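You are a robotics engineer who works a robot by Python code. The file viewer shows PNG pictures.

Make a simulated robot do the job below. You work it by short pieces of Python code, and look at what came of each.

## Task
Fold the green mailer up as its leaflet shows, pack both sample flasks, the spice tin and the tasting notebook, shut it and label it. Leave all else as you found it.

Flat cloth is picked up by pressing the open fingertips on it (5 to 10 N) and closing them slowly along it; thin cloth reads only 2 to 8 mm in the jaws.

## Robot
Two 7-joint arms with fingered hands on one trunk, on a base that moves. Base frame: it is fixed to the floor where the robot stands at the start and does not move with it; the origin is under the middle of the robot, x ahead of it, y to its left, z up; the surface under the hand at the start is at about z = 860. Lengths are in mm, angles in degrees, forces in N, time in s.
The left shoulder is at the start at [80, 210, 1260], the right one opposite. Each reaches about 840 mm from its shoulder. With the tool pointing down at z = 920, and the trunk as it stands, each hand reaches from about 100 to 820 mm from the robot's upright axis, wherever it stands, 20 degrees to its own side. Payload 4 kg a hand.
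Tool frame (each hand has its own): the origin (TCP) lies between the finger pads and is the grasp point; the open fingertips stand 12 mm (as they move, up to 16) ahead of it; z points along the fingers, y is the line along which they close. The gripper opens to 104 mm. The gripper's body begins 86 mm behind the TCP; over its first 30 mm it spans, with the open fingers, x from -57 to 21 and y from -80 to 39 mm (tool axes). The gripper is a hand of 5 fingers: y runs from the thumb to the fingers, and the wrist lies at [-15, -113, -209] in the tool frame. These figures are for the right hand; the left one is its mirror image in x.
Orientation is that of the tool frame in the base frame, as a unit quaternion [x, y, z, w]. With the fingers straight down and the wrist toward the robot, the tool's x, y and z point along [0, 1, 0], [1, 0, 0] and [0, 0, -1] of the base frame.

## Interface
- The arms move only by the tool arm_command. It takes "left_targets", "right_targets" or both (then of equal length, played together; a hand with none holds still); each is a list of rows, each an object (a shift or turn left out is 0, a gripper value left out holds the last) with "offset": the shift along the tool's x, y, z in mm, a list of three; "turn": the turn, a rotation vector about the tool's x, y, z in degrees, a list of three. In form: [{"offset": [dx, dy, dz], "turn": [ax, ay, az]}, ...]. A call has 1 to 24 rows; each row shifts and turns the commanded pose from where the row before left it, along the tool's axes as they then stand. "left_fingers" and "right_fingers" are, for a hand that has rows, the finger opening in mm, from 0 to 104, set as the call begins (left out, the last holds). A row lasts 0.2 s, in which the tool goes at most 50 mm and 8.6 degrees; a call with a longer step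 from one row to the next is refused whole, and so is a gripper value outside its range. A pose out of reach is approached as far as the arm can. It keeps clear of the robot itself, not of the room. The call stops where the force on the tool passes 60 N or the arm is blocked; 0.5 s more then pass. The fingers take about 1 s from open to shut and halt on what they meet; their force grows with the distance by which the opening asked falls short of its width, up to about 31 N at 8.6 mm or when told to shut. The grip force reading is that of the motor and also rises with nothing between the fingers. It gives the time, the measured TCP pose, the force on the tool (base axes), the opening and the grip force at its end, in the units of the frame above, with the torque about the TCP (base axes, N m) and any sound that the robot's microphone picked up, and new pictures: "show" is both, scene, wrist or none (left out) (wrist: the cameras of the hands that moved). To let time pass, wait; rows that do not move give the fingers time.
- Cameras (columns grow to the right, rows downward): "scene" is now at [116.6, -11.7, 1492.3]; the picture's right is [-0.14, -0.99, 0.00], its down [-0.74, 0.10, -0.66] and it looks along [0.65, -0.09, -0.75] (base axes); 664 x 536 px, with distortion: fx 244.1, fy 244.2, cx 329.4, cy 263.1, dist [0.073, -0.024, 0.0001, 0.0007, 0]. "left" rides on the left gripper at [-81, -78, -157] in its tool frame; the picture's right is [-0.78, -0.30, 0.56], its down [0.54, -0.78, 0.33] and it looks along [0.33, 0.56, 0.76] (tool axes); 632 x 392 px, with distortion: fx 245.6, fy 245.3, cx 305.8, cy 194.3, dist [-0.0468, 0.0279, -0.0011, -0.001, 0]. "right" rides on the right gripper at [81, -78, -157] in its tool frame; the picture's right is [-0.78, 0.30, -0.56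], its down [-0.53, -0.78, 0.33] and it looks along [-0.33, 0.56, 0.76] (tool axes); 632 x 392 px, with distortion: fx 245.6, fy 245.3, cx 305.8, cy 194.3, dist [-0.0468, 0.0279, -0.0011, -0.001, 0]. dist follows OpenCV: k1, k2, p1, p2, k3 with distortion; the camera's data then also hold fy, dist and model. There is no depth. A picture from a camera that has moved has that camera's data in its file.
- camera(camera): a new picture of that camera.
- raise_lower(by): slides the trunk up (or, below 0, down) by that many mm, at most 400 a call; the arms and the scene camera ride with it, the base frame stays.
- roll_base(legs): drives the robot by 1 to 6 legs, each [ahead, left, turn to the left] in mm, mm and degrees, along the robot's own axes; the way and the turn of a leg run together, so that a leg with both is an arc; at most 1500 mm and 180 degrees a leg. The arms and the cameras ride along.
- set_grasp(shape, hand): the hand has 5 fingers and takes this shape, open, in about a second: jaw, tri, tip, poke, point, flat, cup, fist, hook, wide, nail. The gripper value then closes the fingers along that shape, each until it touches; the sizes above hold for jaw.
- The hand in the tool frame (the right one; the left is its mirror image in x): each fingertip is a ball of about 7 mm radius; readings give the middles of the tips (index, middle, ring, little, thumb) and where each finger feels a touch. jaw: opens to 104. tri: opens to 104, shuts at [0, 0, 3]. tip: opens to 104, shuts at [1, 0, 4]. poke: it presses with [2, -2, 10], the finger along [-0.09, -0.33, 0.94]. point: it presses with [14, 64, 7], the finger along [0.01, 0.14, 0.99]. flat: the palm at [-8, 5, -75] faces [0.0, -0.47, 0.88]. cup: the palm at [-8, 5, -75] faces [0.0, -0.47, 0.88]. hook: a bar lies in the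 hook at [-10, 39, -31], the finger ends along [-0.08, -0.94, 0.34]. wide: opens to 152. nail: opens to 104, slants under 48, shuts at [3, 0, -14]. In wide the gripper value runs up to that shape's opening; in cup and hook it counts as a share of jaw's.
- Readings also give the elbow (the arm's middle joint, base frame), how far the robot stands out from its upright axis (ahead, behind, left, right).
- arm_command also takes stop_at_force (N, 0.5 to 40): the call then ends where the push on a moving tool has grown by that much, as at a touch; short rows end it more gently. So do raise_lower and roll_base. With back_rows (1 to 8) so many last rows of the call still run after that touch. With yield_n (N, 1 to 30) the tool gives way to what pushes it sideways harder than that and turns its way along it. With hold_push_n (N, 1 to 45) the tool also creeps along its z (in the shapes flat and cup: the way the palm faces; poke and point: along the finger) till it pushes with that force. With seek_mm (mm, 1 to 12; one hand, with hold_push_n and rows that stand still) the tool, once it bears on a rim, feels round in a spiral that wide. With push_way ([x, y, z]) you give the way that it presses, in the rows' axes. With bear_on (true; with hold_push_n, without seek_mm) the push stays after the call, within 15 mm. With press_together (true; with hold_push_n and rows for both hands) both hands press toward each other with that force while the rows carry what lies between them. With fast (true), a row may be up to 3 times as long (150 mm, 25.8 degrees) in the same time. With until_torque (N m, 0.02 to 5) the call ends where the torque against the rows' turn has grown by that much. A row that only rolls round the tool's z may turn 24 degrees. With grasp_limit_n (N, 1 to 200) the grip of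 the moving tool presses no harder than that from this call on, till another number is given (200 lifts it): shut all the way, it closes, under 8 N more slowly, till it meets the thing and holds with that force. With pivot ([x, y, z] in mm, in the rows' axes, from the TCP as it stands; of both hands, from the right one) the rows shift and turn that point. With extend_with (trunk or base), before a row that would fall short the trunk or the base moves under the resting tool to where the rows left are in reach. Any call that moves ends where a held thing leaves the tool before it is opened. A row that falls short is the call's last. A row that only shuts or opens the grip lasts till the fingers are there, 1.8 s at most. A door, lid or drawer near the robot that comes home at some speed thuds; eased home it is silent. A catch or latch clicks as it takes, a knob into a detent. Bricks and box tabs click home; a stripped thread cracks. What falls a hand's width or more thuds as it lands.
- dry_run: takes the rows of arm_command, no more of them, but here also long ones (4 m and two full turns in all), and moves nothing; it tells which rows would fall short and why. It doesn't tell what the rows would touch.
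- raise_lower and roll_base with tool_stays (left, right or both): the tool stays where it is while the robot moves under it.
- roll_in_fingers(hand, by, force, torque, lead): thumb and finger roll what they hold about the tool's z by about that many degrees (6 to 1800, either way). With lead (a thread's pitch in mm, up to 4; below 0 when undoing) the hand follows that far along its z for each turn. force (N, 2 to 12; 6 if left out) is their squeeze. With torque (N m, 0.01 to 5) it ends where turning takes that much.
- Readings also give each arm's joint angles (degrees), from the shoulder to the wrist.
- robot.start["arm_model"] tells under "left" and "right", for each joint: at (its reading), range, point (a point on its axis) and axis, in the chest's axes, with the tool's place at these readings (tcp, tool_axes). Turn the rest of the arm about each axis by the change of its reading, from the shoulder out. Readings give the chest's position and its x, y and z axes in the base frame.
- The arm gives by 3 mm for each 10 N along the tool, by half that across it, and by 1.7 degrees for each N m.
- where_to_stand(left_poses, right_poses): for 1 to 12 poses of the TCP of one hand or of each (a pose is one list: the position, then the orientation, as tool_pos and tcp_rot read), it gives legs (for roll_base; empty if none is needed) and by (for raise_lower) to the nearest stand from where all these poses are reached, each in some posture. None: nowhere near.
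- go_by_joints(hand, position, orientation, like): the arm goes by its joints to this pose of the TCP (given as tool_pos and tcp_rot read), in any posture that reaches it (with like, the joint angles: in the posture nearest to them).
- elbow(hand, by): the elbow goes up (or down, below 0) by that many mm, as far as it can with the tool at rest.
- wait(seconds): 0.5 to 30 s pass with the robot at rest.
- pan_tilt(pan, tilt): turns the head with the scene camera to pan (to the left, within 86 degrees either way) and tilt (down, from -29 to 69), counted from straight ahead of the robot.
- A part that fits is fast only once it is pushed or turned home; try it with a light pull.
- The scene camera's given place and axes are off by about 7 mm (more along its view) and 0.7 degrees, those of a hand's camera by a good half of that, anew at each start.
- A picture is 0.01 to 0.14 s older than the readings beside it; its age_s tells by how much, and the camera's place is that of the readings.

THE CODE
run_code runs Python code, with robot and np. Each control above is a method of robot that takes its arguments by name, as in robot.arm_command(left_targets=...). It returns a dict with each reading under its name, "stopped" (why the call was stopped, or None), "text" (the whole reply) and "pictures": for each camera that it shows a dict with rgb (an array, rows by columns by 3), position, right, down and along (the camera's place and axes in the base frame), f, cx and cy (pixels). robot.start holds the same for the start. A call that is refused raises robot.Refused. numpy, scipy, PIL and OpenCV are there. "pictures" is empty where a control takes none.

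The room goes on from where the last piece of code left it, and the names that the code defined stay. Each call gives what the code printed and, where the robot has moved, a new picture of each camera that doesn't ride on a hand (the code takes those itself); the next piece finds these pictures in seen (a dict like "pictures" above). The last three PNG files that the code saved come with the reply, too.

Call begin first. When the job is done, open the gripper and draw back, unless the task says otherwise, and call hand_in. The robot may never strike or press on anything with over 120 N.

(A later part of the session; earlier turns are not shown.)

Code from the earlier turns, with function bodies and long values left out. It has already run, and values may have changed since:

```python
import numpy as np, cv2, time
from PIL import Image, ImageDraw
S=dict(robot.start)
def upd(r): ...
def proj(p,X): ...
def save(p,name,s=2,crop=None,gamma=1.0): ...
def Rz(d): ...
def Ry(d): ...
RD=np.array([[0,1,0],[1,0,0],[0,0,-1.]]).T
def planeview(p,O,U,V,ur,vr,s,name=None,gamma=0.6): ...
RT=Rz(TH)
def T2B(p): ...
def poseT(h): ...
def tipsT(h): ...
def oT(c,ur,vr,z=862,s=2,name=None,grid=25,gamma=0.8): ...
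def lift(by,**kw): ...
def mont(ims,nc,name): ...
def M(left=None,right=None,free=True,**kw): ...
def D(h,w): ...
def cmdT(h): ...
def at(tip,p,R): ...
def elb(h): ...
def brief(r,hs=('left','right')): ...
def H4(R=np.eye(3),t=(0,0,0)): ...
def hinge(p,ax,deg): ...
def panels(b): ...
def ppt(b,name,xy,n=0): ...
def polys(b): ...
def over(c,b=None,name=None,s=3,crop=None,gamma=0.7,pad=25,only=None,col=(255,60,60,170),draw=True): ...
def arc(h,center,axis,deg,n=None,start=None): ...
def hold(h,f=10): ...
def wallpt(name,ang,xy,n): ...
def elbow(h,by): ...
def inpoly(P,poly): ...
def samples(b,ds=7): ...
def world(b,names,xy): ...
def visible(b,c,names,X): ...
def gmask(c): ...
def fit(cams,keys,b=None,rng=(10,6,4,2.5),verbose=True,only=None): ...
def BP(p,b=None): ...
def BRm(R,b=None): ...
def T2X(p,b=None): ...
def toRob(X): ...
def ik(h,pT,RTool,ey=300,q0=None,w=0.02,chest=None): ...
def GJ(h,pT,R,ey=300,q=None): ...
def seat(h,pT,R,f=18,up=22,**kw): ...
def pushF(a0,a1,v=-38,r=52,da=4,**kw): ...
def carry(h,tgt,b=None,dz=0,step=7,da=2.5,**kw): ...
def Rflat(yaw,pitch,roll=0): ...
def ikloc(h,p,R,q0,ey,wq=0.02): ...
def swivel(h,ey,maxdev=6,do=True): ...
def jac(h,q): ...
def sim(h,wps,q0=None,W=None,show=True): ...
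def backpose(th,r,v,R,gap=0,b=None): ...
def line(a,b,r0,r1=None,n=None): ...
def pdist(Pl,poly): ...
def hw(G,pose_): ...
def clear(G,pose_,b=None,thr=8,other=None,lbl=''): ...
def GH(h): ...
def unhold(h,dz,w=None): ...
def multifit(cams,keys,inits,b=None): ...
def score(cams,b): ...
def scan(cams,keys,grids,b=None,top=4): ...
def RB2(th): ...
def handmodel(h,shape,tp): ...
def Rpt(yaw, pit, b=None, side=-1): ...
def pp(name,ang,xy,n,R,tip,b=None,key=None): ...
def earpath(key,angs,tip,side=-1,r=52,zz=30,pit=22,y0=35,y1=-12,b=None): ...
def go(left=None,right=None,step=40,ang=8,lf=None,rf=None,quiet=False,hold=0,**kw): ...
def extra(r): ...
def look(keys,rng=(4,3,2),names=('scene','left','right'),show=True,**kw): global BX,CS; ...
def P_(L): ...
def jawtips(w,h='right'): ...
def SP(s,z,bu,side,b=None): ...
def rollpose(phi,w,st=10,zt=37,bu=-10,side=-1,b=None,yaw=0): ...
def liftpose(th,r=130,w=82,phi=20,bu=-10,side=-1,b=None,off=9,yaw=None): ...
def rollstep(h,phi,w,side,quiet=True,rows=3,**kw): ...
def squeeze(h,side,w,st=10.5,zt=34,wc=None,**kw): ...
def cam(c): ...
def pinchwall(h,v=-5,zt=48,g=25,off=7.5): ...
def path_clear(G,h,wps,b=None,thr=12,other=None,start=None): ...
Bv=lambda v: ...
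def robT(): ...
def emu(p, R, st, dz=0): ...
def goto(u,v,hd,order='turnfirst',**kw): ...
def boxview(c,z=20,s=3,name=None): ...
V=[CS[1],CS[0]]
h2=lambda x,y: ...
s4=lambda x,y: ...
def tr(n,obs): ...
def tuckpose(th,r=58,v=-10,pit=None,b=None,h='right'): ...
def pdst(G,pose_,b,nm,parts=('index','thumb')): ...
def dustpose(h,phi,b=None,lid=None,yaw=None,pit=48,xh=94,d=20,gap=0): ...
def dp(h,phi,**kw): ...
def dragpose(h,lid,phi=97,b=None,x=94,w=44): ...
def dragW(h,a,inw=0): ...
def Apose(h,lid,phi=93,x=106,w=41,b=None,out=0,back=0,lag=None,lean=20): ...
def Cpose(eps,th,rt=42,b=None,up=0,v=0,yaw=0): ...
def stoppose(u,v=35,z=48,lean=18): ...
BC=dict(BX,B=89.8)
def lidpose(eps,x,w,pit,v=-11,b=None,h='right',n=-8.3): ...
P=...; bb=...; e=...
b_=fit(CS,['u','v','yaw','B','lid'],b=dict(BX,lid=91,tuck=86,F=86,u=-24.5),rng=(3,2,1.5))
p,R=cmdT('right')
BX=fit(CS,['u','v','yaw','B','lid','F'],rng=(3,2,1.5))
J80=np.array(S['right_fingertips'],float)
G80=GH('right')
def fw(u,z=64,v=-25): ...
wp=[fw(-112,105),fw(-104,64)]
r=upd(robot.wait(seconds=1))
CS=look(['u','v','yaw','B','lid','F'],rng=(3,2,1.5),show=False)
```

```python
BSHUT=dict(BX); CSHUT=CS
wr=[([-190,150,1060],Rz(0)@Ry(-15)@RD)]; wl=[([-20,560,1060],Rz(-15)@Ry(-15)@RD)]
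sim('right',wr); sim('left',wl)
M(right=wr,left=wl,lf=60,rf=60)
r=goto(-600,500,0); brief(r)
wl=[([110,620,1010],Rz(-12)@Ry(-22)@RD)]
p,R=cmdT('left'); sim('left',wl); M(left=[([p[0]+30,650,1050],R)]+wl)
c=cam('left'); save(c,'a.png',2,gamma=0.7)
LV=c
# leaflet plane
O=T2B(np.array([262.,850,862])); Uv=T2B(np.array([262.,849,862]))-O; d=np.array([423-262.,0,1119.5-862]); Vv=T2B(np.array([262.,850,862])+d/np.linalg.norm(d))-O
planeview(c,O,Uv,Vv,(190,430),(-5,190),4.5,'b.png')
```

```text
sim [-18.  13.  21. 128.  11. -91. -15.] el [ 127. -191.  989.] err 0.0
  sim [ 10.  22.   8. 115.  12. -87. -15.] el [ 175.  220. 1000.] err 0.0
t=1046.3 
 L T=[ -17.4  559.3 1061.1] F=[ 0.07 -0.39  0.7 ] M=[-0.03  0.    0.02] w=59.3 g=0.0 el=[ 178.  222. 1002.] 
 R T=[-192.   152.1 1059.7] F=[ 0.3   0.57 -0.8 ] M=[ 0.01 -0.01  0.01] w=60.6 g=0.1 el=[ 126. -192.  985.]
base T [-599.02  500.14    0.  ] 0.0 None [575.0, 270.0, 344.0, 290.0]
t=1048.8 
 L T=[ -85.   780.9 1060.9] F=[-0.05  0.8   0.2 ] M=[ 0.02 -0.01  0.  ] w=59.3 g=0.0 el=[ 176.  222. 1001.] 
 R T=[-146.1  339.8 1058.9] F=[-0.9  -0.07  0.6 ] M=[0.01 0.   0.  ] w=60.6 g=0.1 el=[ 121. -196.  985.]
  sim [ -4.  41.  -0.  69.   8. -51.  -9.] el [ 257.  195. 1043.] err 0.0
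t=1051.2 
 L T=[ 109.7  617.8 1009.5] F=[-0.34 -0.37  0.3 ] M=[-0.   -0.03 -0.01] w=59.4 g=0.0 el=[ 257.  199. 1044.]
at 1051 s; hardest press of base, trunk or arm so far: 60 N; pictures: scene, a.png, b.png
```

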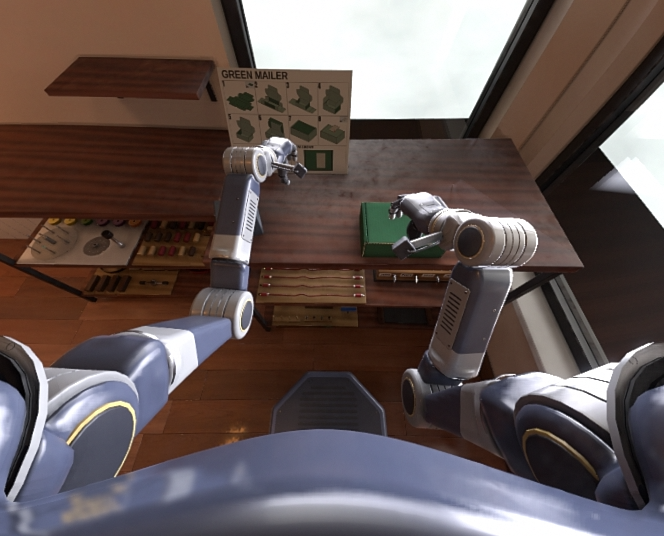

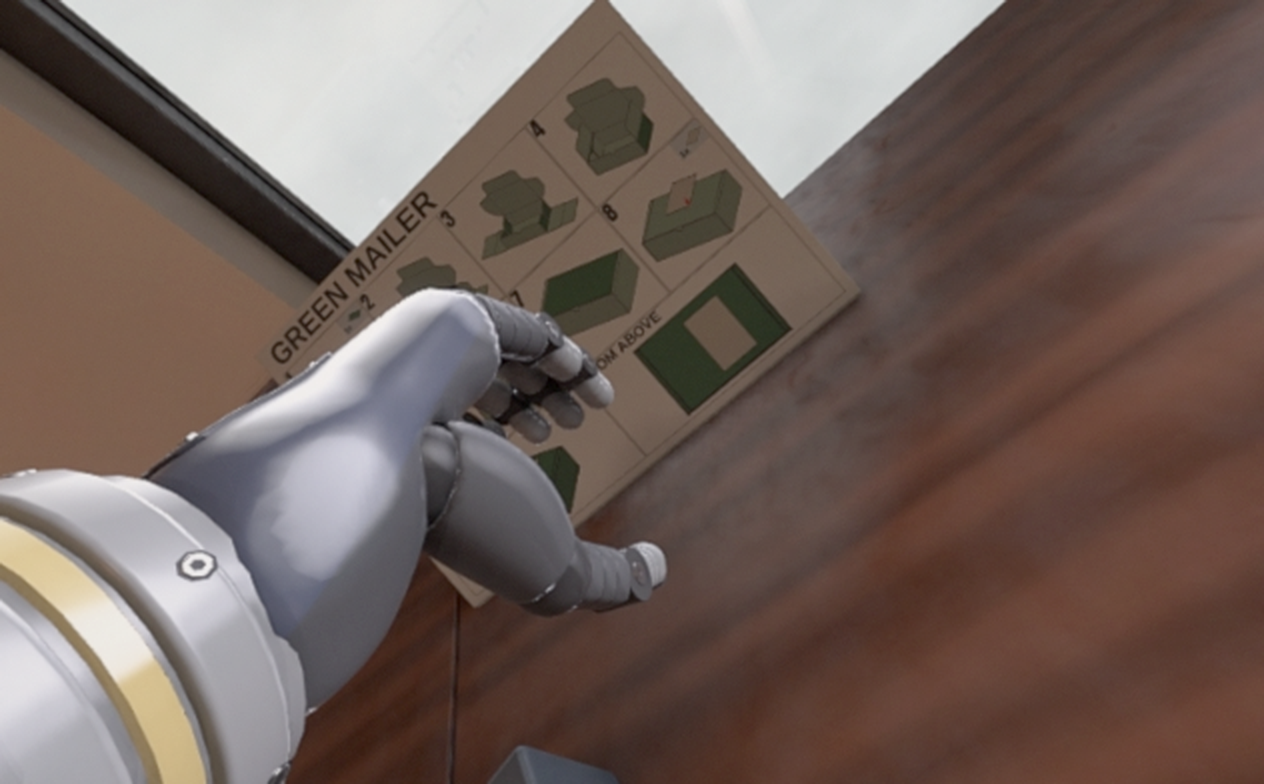

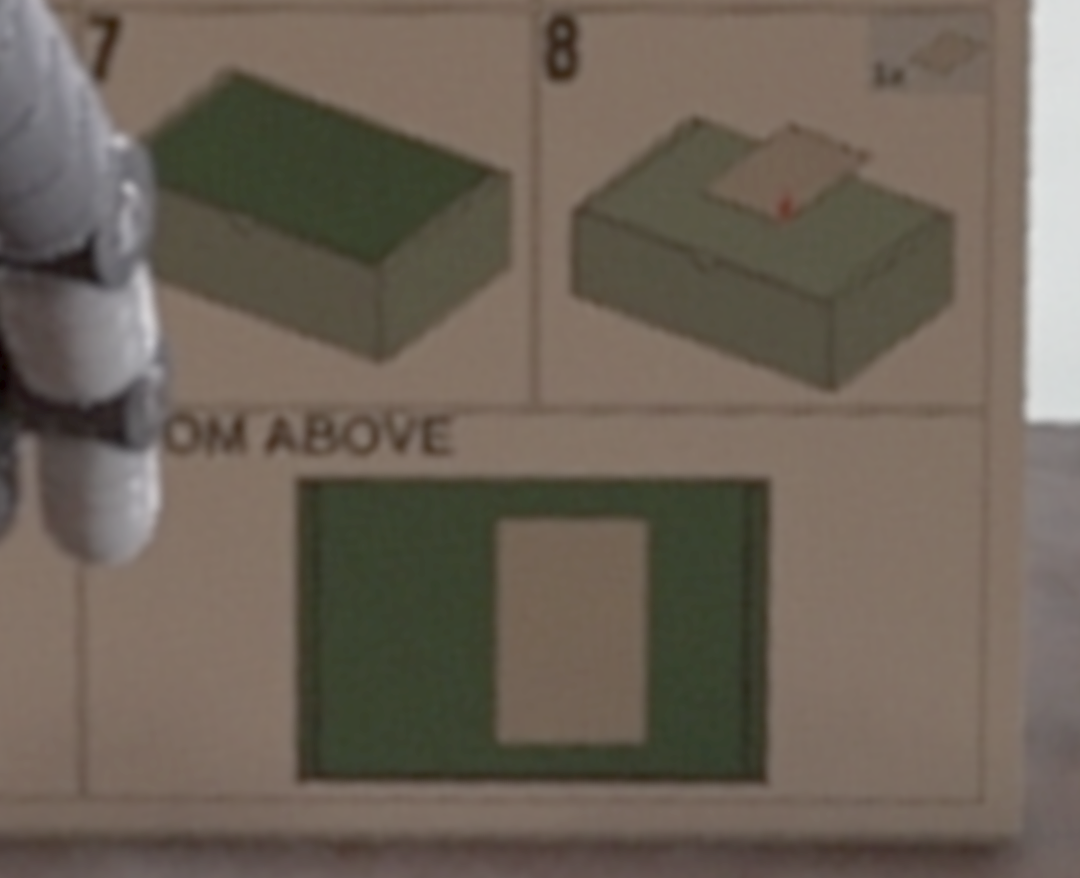

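```python
M(left=[([0,640,1050],Rz(-12)@Ry(-18)@RD),([-130,690,1060],Rz(-15)@Ry(-10)@RD)])
r=goto(-720,850,-5,order='movefirst'); brief(r)
HD=16.5; dv=np.array([np.cos(np.radians(HD)),np.sin(np.radians(HD)),0])
NE=np.array([-63.5,761.5,934.])   # middle of the label's near edge (estimate)
RL=lambda pit,tw=0: Rz(HD)@Ry(-pit)@Rz(tw)@RD
wp=[(NE-dv*110+[0,0,80],RL(35)),(NE-dv*85+[0,0,15],RL(66))]
sim('right',wp+[(NE+dv*15,RL(66))])
M(right=wp[0],rf=50); L1=cam('right'); LS=cam('scene')
M(right=wp[1],step=25,ang=6); L2=cam('right')
save(L1,'a.png',2,gamma=0.7); save(L2,'b.png',2,gamma=0.7); save(cam('left'),'c.png',2,gamma=0.7)
```

```text
t=1054.0 
 L T=[-127.4  689.5 1060. ] F=[0.6  0.62 0.7 ] M=[ 0.02 -0.05  0.  ] w=59.4 g=0.0 el=[162. 216. 997.]
base T [-724.48  845.97    0.  ] -4.700000000000001 None [539.0, 270.0, 289.0, 290.0]
t=1057.0 
 L T=[-235.6 1003.  1061.6] F=[-1.17  0.29  0.2 ] M=[ 0.01 -0.01 -0.03] w=59.4 g=0.1 el=[168. 222. 995.] 
 R T=[-284.6  653.5 1058.1] F=[-0.37  0.34  0.1 ] M=[-0.03 -0.03 -0.04] w=60.6 g=0.1 el=[ 126. -184.  985.]
  sim [-23.   9.  16. 105.  18. -43. -20.] el [ 103. -190.  985.] err 0.0
  sim [ -23.    3.   15.   73.  153.  -30. -154.] el [  78. -202.  984.] err 0.0
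  sim [ -20.   24.   16.   46.  151.  -36. -159.] el [ 179. -163. 1003.] err 0.0
t=1058.8 
 R T=[-169.9  733.5 1015.8] F=[ 0.1   0.53 -0.5 ] M=[ 0.01 -0.04 -0.02] w=49.7 g=0.1 el=[ 102. -191.  986.]
t=1060.9 
 R T=[-143.5  736.9  949.4] F=[ 1.   -0.42  0.3 ] M=[ 0.01 -0.02  0.02] w=50.2 g=0.1 el=[  78. -202.  984.]
at 1061 s; hardest press of base, trunk or arm so far: 60 N; pictures: scene, a.png, b.png, c.png
```

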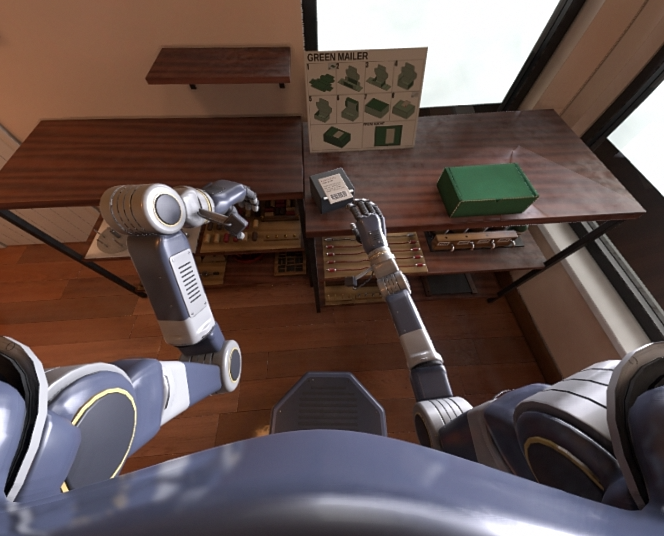

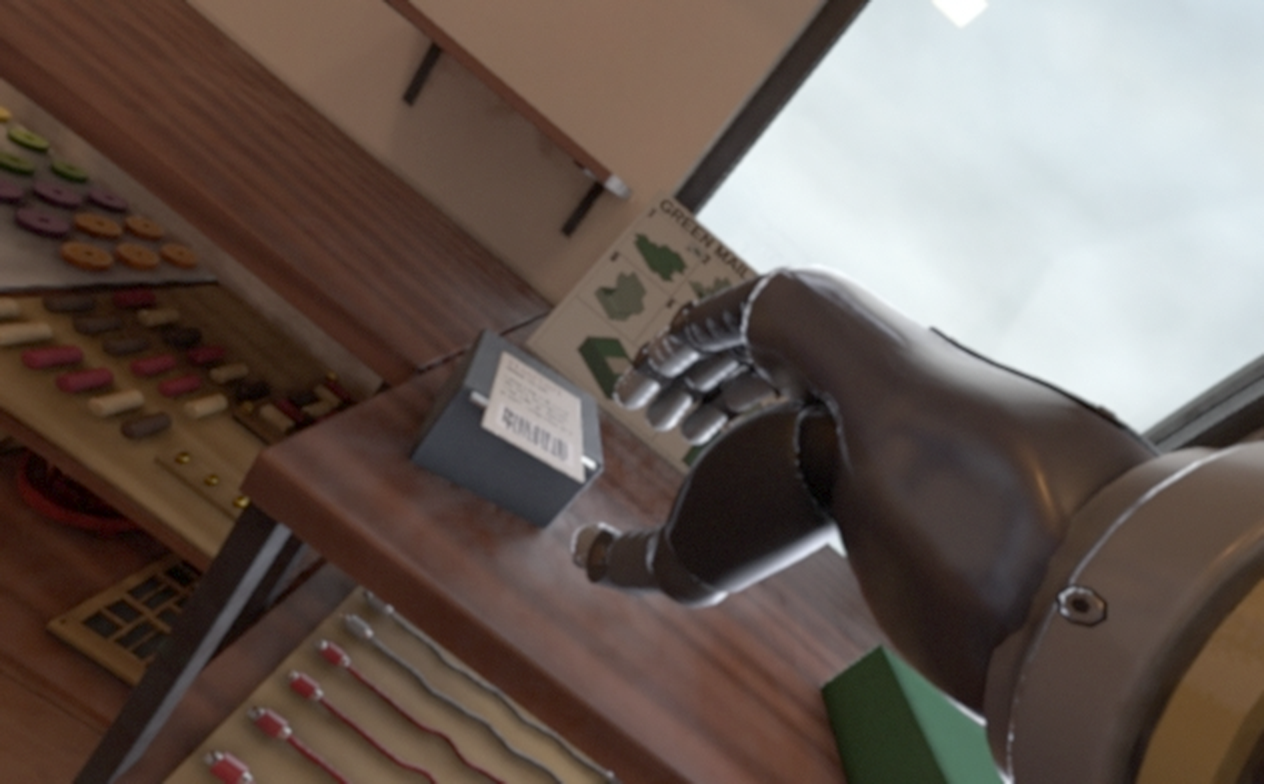

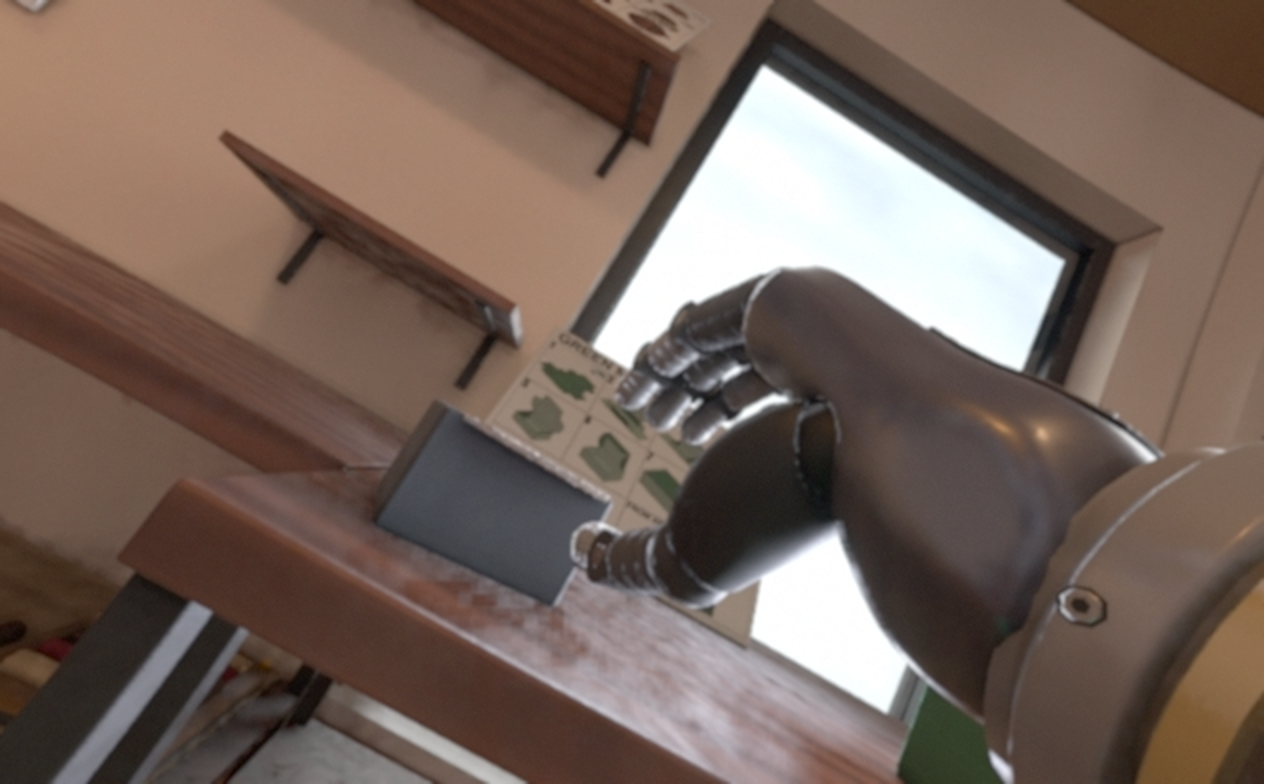

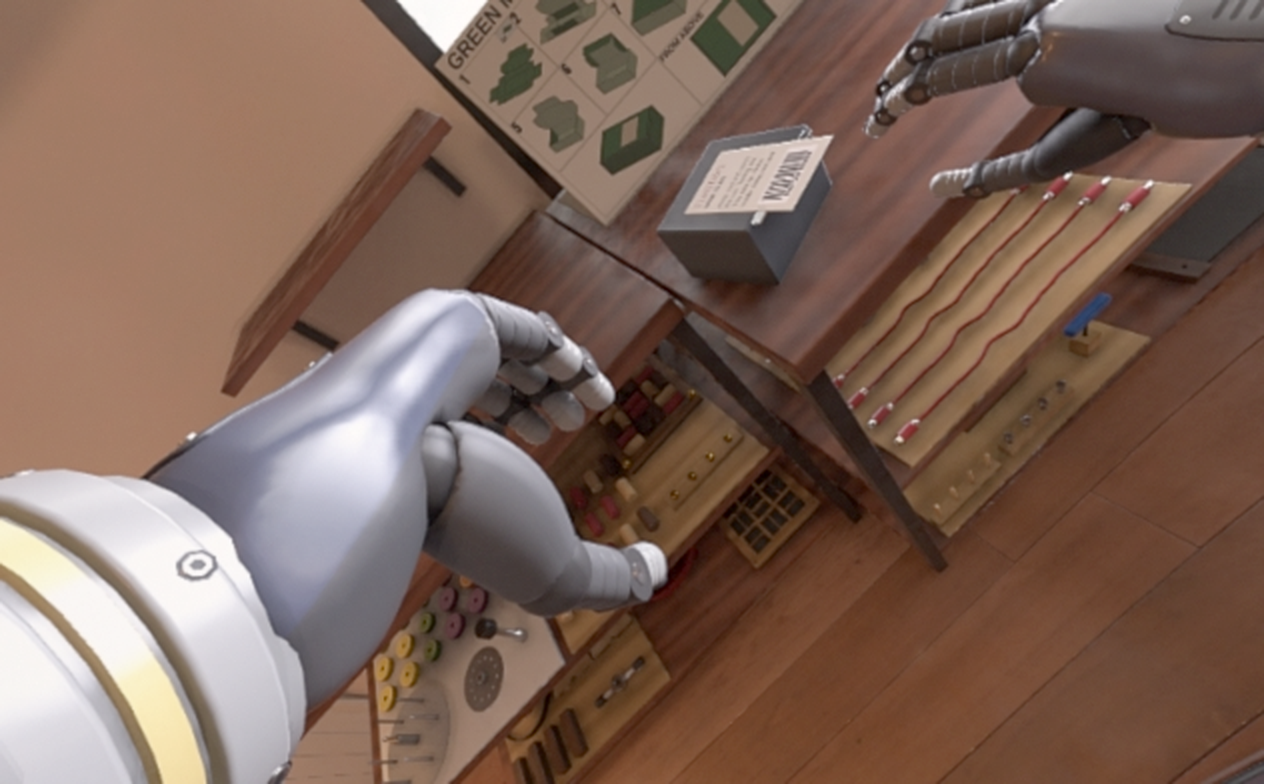

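```python
L3=cam('left')
FL=tr('FL',[(L1,h2(503,351)),(L3,h2(685,213)),(V[0],h2(555,456))])
FR=tr('FR',[(L1,h2(580,398)),(L3,h2(722,152)),(V[0],h2(623,379))])
NR=tr('NR',[(L1,h2(584,482)),(L3,h2(833,136)),(L2,h2(610,497)),(V[0],h2(728,489))])
NL=tr('NL',[(L1,h2(481,425)),(L3,h2(793,209)),(L2,h2(464,414))])
tr('barL',[(L1,h2(472,396)),(L3,h2(755,222))]); tr('barR',[(L1,h2(596,466)),(L3,h2(810,130))])
print(np.linalg.norm(FL-NL),np.linalg.norm(FR-NR),np.linalg.norm(NL-NR),np.linalg.norm(FL-FR),np.degrees(np.arctan2(*(FL+FR-NL-NR)[[1,0]])))
mont([oT(c_,(-100,100),(690,870),z=936,s=3,grid=10) for c_ in (L1,L3,V[0])],3,'a.png')
save(L2,'b.png',6,crop=(190,180,330,290),gamma=0.7)
print(S['right_joint angles'])
```

```text
FL [ 30.3 829.2 936.7] [[np.float64(0.4), np.float64(-0.3)], [np.float64(-0.1), np.float64(0.3)], [np.float64(0.5), np.float64(0.1)]]
FR [ 52.6 756.9 937.3] [[np.float64(-0.1), np.float64(0.2)], [np.float64(-0.2), np.float64(-0.2)], [np.float64(-0.0), np.float64(0.1)]]
NR [-53.9 722.8 934.9] [[np.float64(-0.3), np.float64(-0.4)], [np.float64(-0.1), np.float64(0.1)], [np.float64(-0.2), np.float64(-0.5)], [np.float64(1.1), np.float64(-0.2)]]
NL [-82.8 800.5 936.7] [[np.float64(-3.9), np.float64(-2.6)], [np.float64(-0.4), np.float64(3.4)], [np.float64(10.2), np.float64(1.9)]]
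barL [-51.9 813.8 932.9] [[np.float64(0.9), np.float64(-0.5)], [np.float64(0.3), np.float64(0.7)]]
barR [-26.5 719.4 935.6] [[np.float64(-0.2), np.float64(0.1)], [np.float64(-0.0), np.float64(-0.2)]]
116.73690685512292 111.84576470862261 82.96339124315806 75.66409939622702 15.981432477159789
[-22.3, 3.3, 14.5, 72.8, 152.7, -30.1, -153.8]
at 1061 s; hardest press of base, trunk or arm so far: 60 N; pictures: a.png, b.png
```

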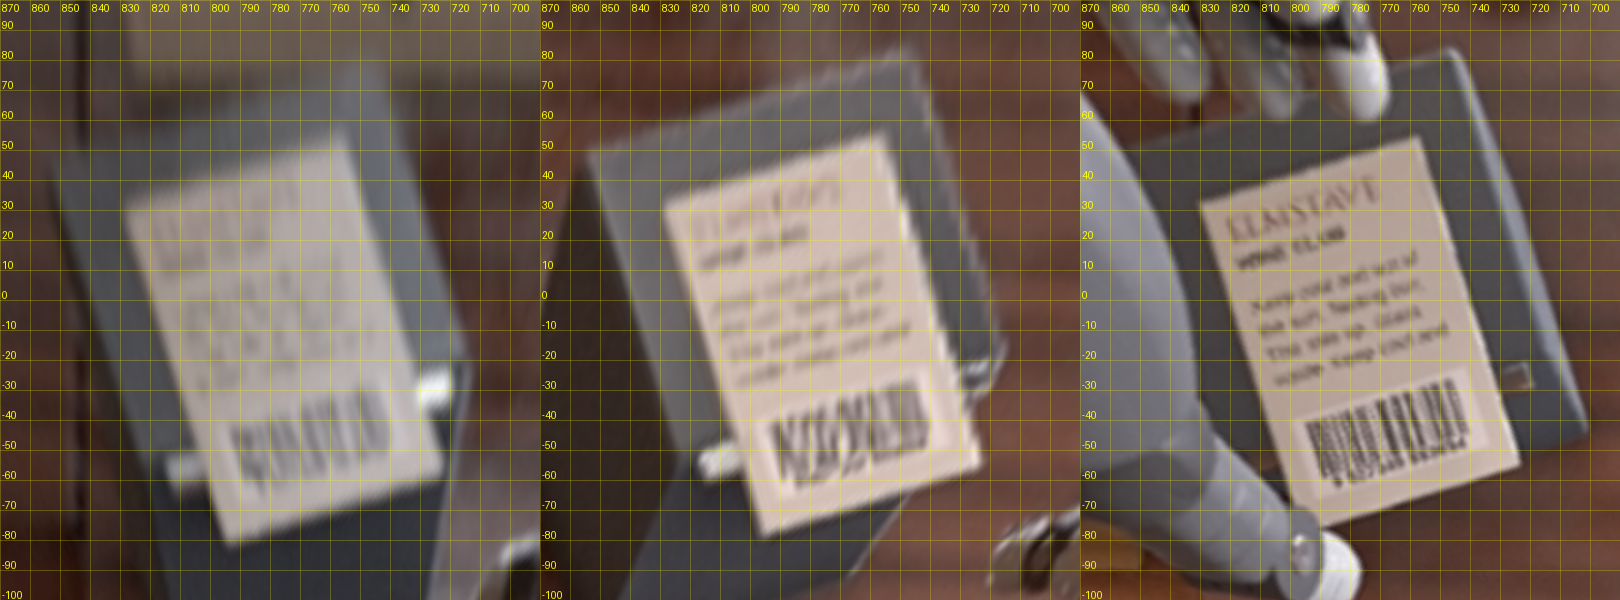

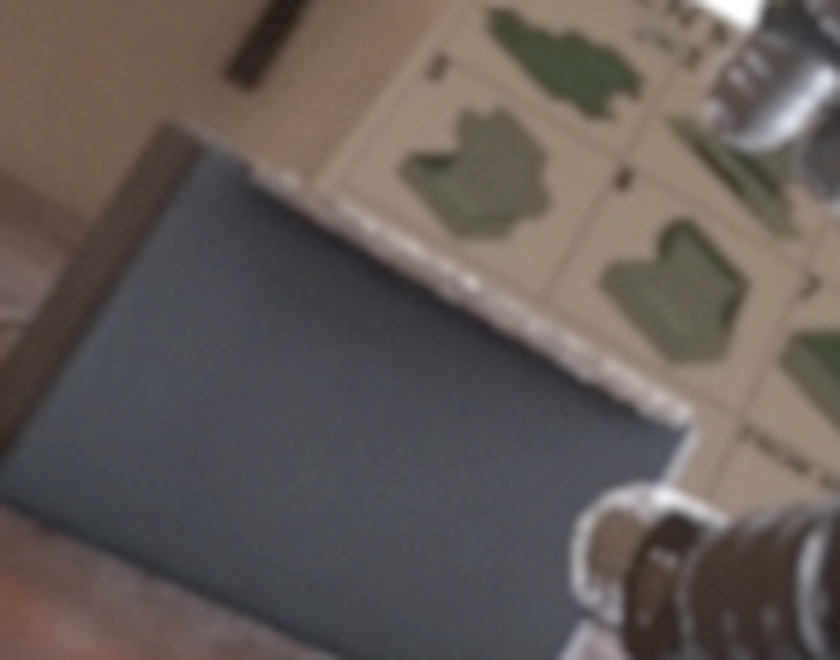

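```python
HD=17.1; dv=np.array([np.cos(np.radians(HD)),np.sin(np.radians(HD)),0]); sv=np.array([-dv[1],dv[0],0])
NE=np.array([-66.3,759.5,936.])
Rp=RL(82,7.5)
PG=at([0,-0.5,3.5],NE+dv*11,Rp)
G30=handmodel('right','jaw',jawtips(28))
X=np.vstack(list(hw(G30,PG).values())); dt=np.linalg.norm(np.c_[np.maximum(-124-X[:,0],0),np.maximum(X[:,2]-860,0)+np.maximum(825-X[:,2],0)],axis=1)-X[:,3]; print('table clearance',dt.min().round())
print('reach into dispenser',{k:float(((v[:,:3]-NE)@dv+v[:,3]).max().round(1)) for k,v in hw(G30,PG).items() if k in('thumb','index','middle','ring','little')})
wp=[(PG[0]-dv*55,Rp),PG]
sim('right',wp+[(PG[0]-dv*30+[0,0,60],Rp)])
D('right',wp)
```

```text
table clearance 38.0
reach into dispenser {'index': 21.9, 'middle': 22.2, 'ring': 18.6, 'little': 5.4, 'thumb': 15.3}
  sim [ -17.   19.   17.   40.  151.  -64. -167.] el [ 157. -177.  995.] err 0.0
  sim [ -13.   34.   17.   19.  149.  -69. -171.] el [ 226. -165. 1025.] err 0.0
  sim [ -18.   20.   16.   52.  150.  -52. -162.] el [ 157. -175.  995.] err 0.0
right ['every row is in reach']
at 1061 s; hardest press of base, trunk or arm so far: 60 N; pictures: scene
```

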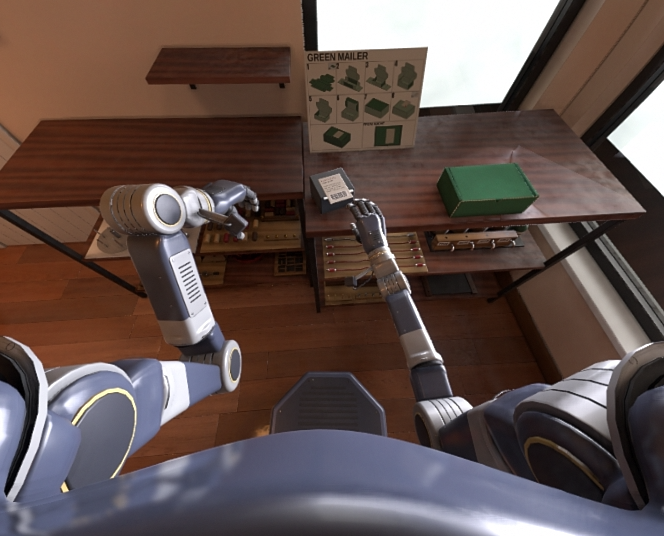

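```python
r=goto(-690,895,-20,order='movefirst',tool_stays='right'); brief(r); print(S['right_joint angles'])
lift(-40,tool_stays='both')
sim('right',wp+[(PG[0]-dv*30+[0,0,60],Rp)])
M(right=wp[0],rf=28,step=15,ang=5)
L4=cam('right'); L5=cam('left'); save(L4,'a.png',2,gamma=0.7); save(L5,'b.png',2,gamma=0.7)
def mark(c,P,name,crop,s):
    im=Image.fromarray((255*(c['rgb']/255.)**0.7).astype(np.uint8)).crop(crop); im=im.resize((im.width*s,im.height*s),Image.LANCZOS); d=ImageDraw.Draw(im)
    uv=proj(c,T2B(np.array(P))); pts=[((u+0.5-crop[0])*s,(v+0.5-crop[1])*s) for u,v in uv]; d.line(pts+pts[:1],fill=(255,0,0)); im.save(name)
LAB=[NE+sv*38,NE-sv*38,NE-sv*38+dv*114,NE+sv*38+dv*114]
mark(L4,LAB,'c.png',(180,130,400,320),5)
```

```text
base T [-684.27  899.68    0.  ] -19.799999999999997 None [607.0, 270.0, 288.0, 296.0]
t=1065.2 
 L T=[-177.2  919.  1061.2] F=[ 0.06 -0.29 -0.4 ] M=[0.   0.   0.01] w=59.4 g=0.0 el=[165. 216. 997.] 
 R T=[-142.9  738.3  949.5] F=[0.28 0.15 0.5 ] M=[-0.03  0.04  0.03] w=50.2 g=0.0 el=[  94. -199.  985.]
[-25.5, 8.0, 10.4, 68.1, 140.5, -33.9, -142.1]
[32.7, 694.7, 1245.1] [-619.0, 221.0] None
  sim [ -23.   21.   13.   46.  146.  -59. -158.] el [ 155. -173.  958.] err 0.0
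  sim [ -23.   34.   13.   27.  146.  -63. -163.] el [ 213. -149.  986.] err 0.0
  sim [ -24.   23.   11.   55.  144.  -49. -152.] el [ 163. -169.  961.] err 0.0
t=1068.5 
 R T=[-114.3  745.7  936.9] F=[ 0.04 -0.2  -0.7 ] M=[0.   0.   0.03] w=27.0 g=0.0 el=[ 148. -175.  955.]
at 1068 s; hardest press of base, trunk or arm so far: 60 N; pictures: scene, a.png, b.png, c.png
```

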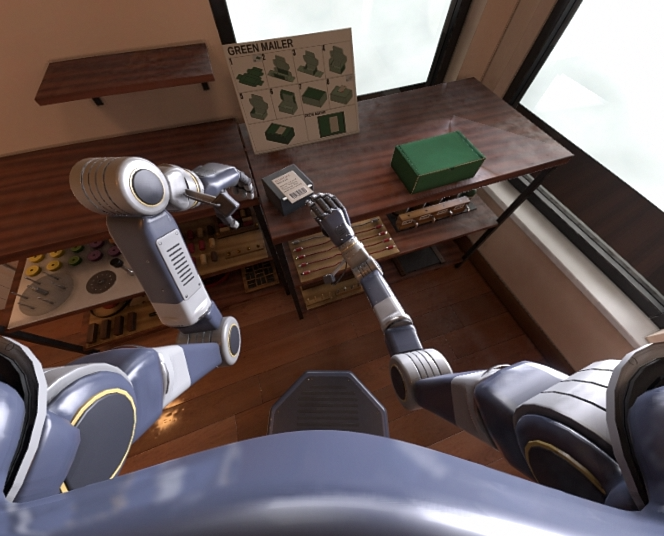

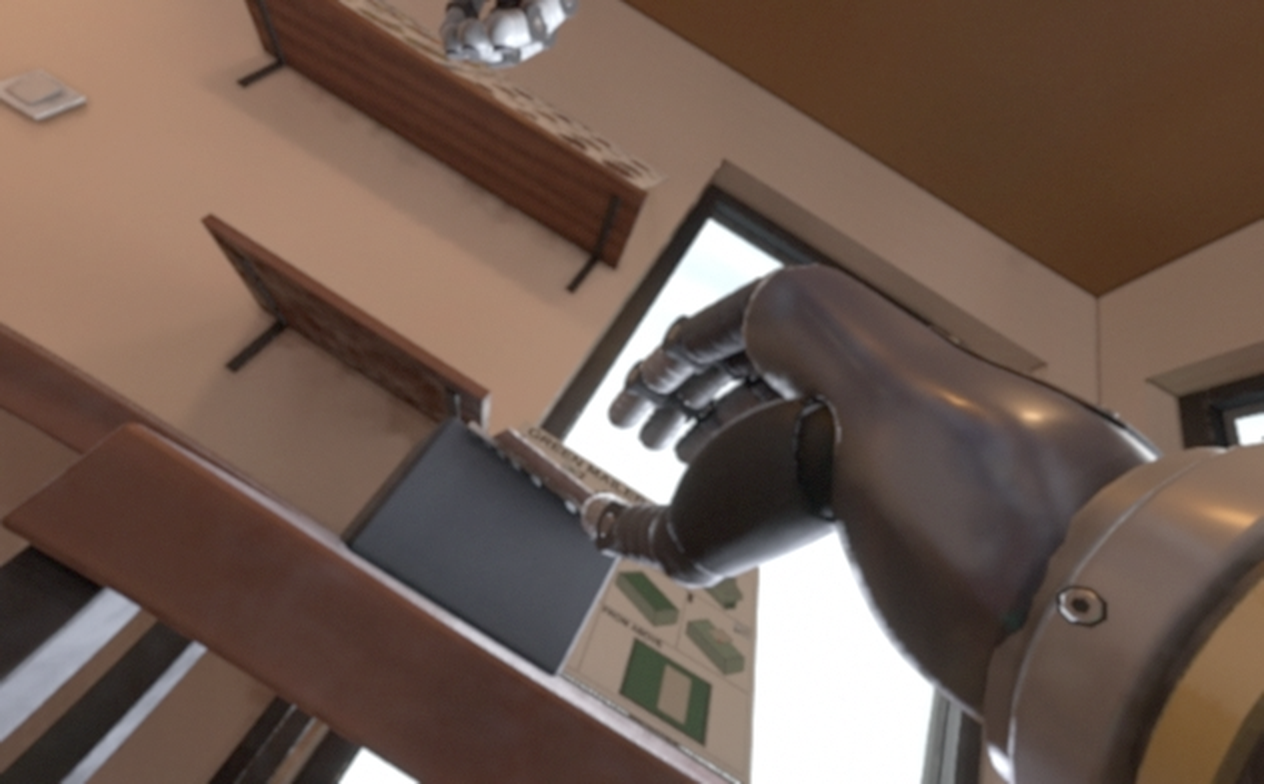

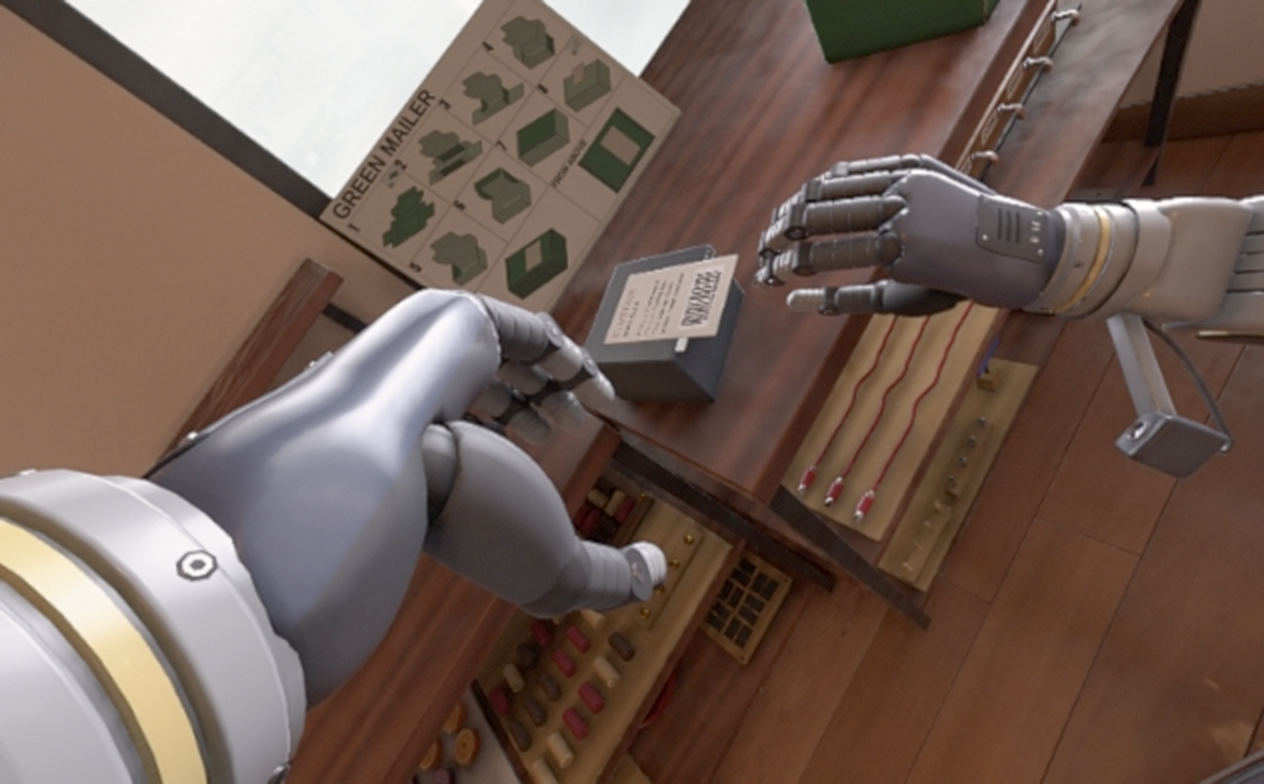

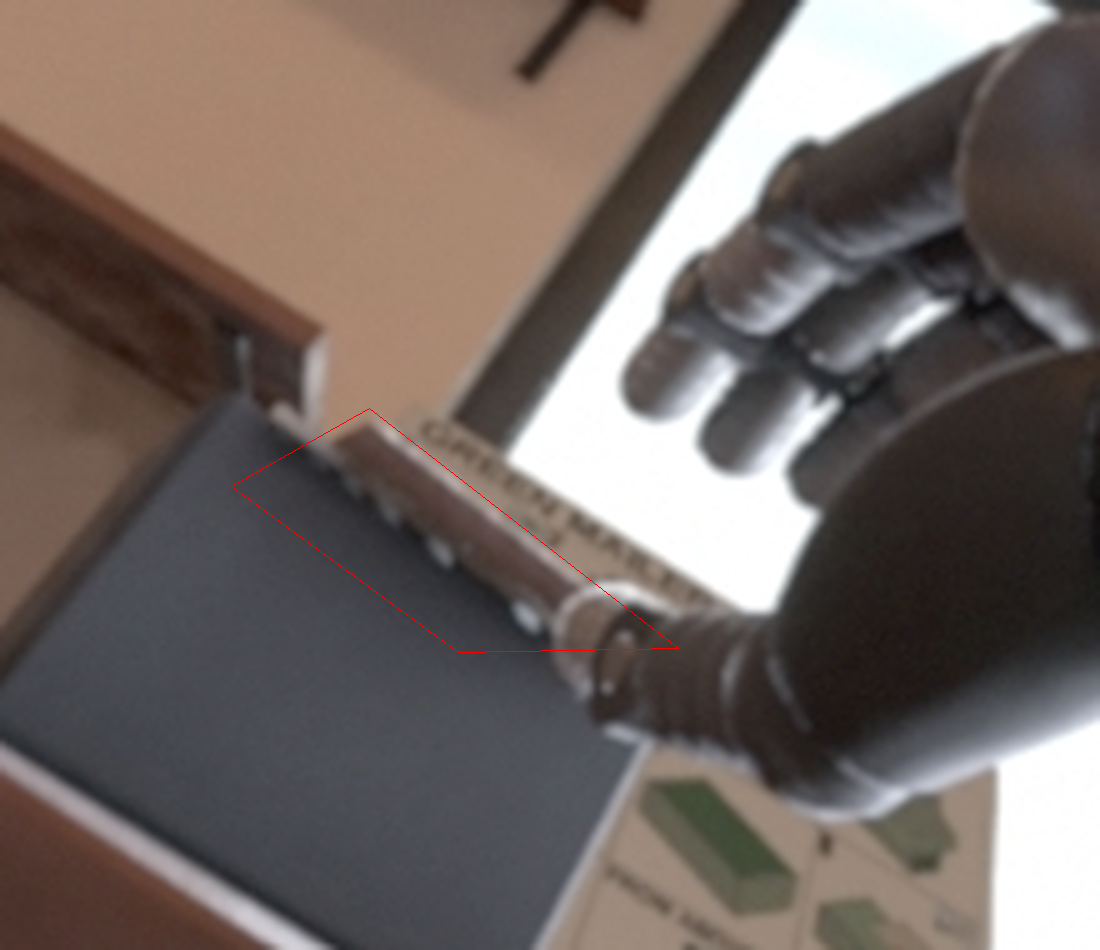

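```python
import inspect
print(NE,PG,LAB,dv,sv)
print(poseT('right'),tipsT('right'))
```

```text
[-66.3 759.5 936. ] (array([-59.05, 761.8 , 936.98]), array([[-0.31,  0.09,  0.95],
       [ 0.94,  0.17,  0.29],
       [-0.13,  0.98, -0.14]])) [array([-77.47, 795.82, 936.  ]), array([-55.13, 723.18, 936.  ]), array([ 53.83, 756.7 , 936.  ]), array([ 31.49, 829.34, 936.  ])] [0.96 0.29 0.  ] [-0.29  0.96  0.  ]
(array([-114.32,  745.7 ,  936.9 ]), array([[-0.31,  0.09,  0.95],
       [ 0.94,  0.17,  0.29],
       [-0.13,  0.98, -0.14]])) [[-110.26  756.14  956.42]
 [-104.59  739.47  957.52]
 [-103.91  724.8   962.54]
 [-111.04  705.39  967.8 ]
 [-114.45  742.98  915.67]]
at 1068 s; hardest press of base, trunk or arm so far: 60 N; pictures: none, as the robot has not moved
```

```python
cl=cam('left');cr=cam('right');cs=cam('scene')
save(cl,'l.png',2,gamma=0.7);save(cr,'r.png',2,gamma=0.7);save(cs,'s.png',2,gamma=0.8)
```

```text
at 1068 s; hardest press of base, trunk or arm so far: 60 N; pictures: l.png, r.png, s.png
```

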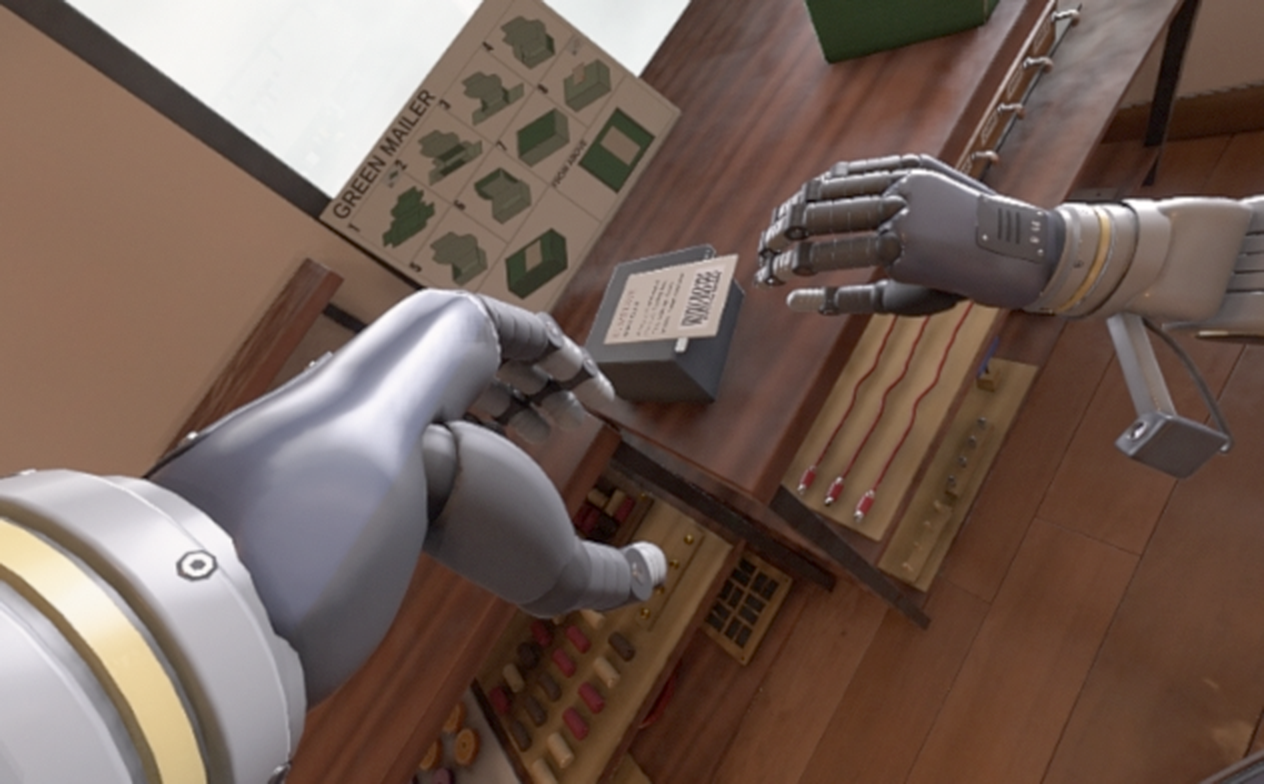

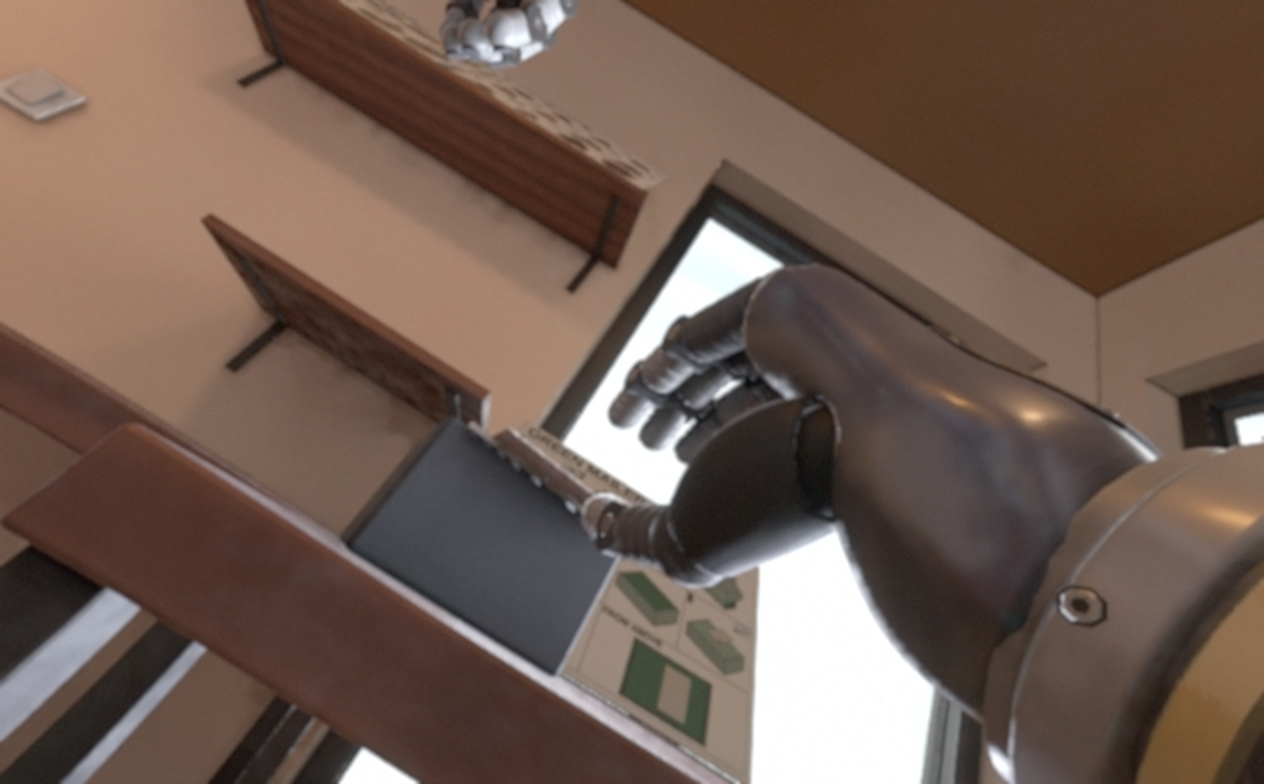

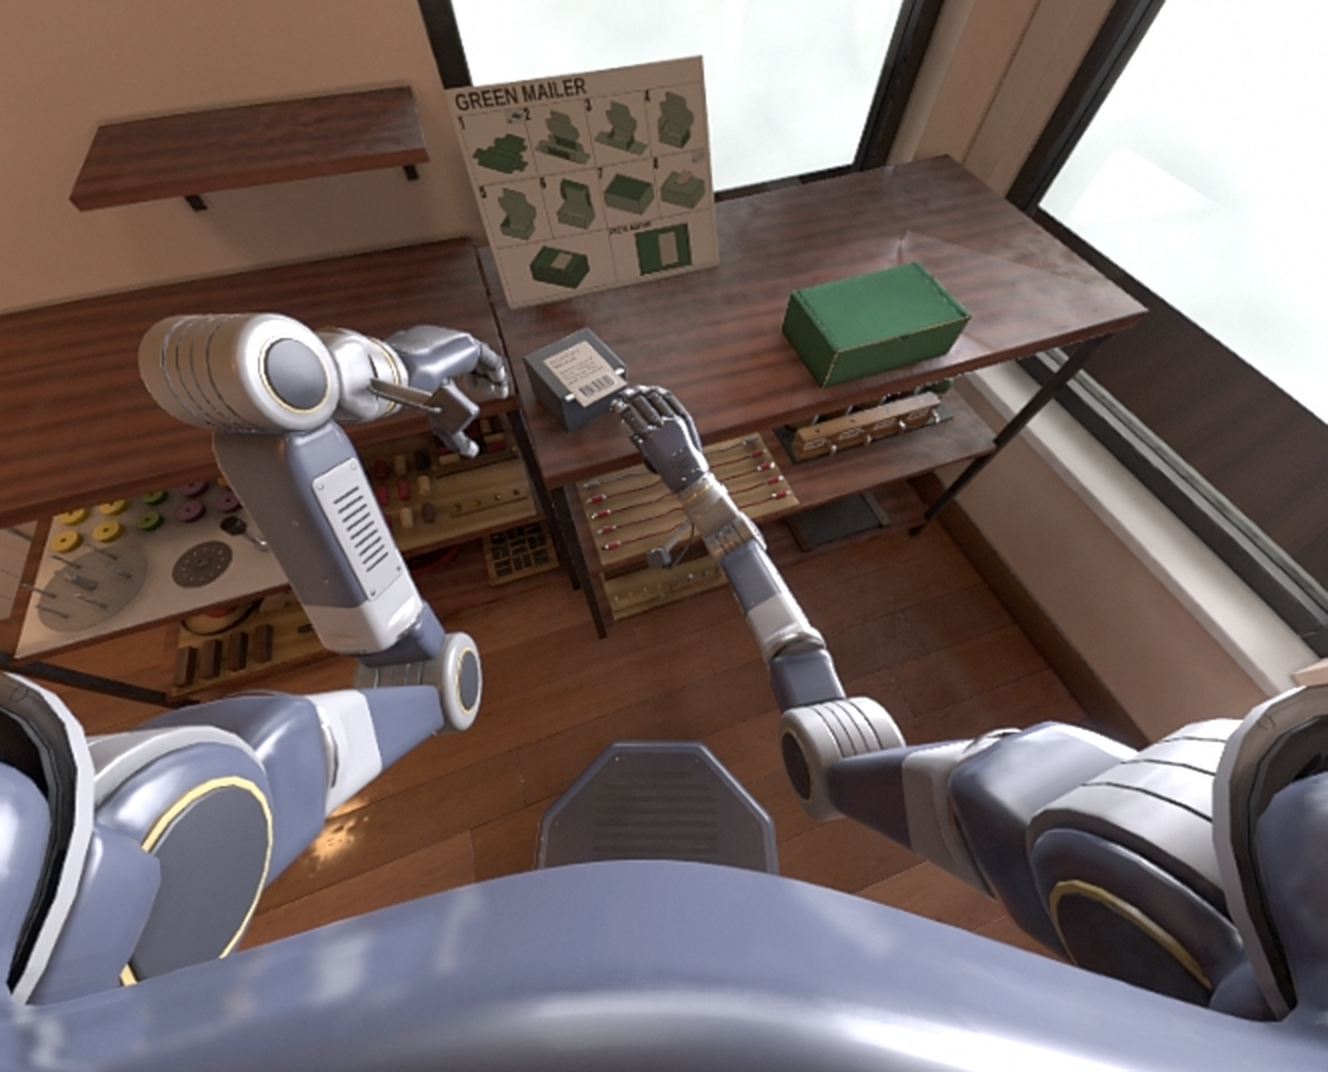

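```python
mark(cr,LAB,'r.png',(210,190,330,290),10)
mark(cl,LAB,'l.png',(285,110,405,210),10)
mark(cs,LAB,'s.png',(250,150,340,230),12)
```

```text
at 1068 s; hardest press of base, trunk or arm so far: 60 N; pictures: r.png, l.png, s.png
```

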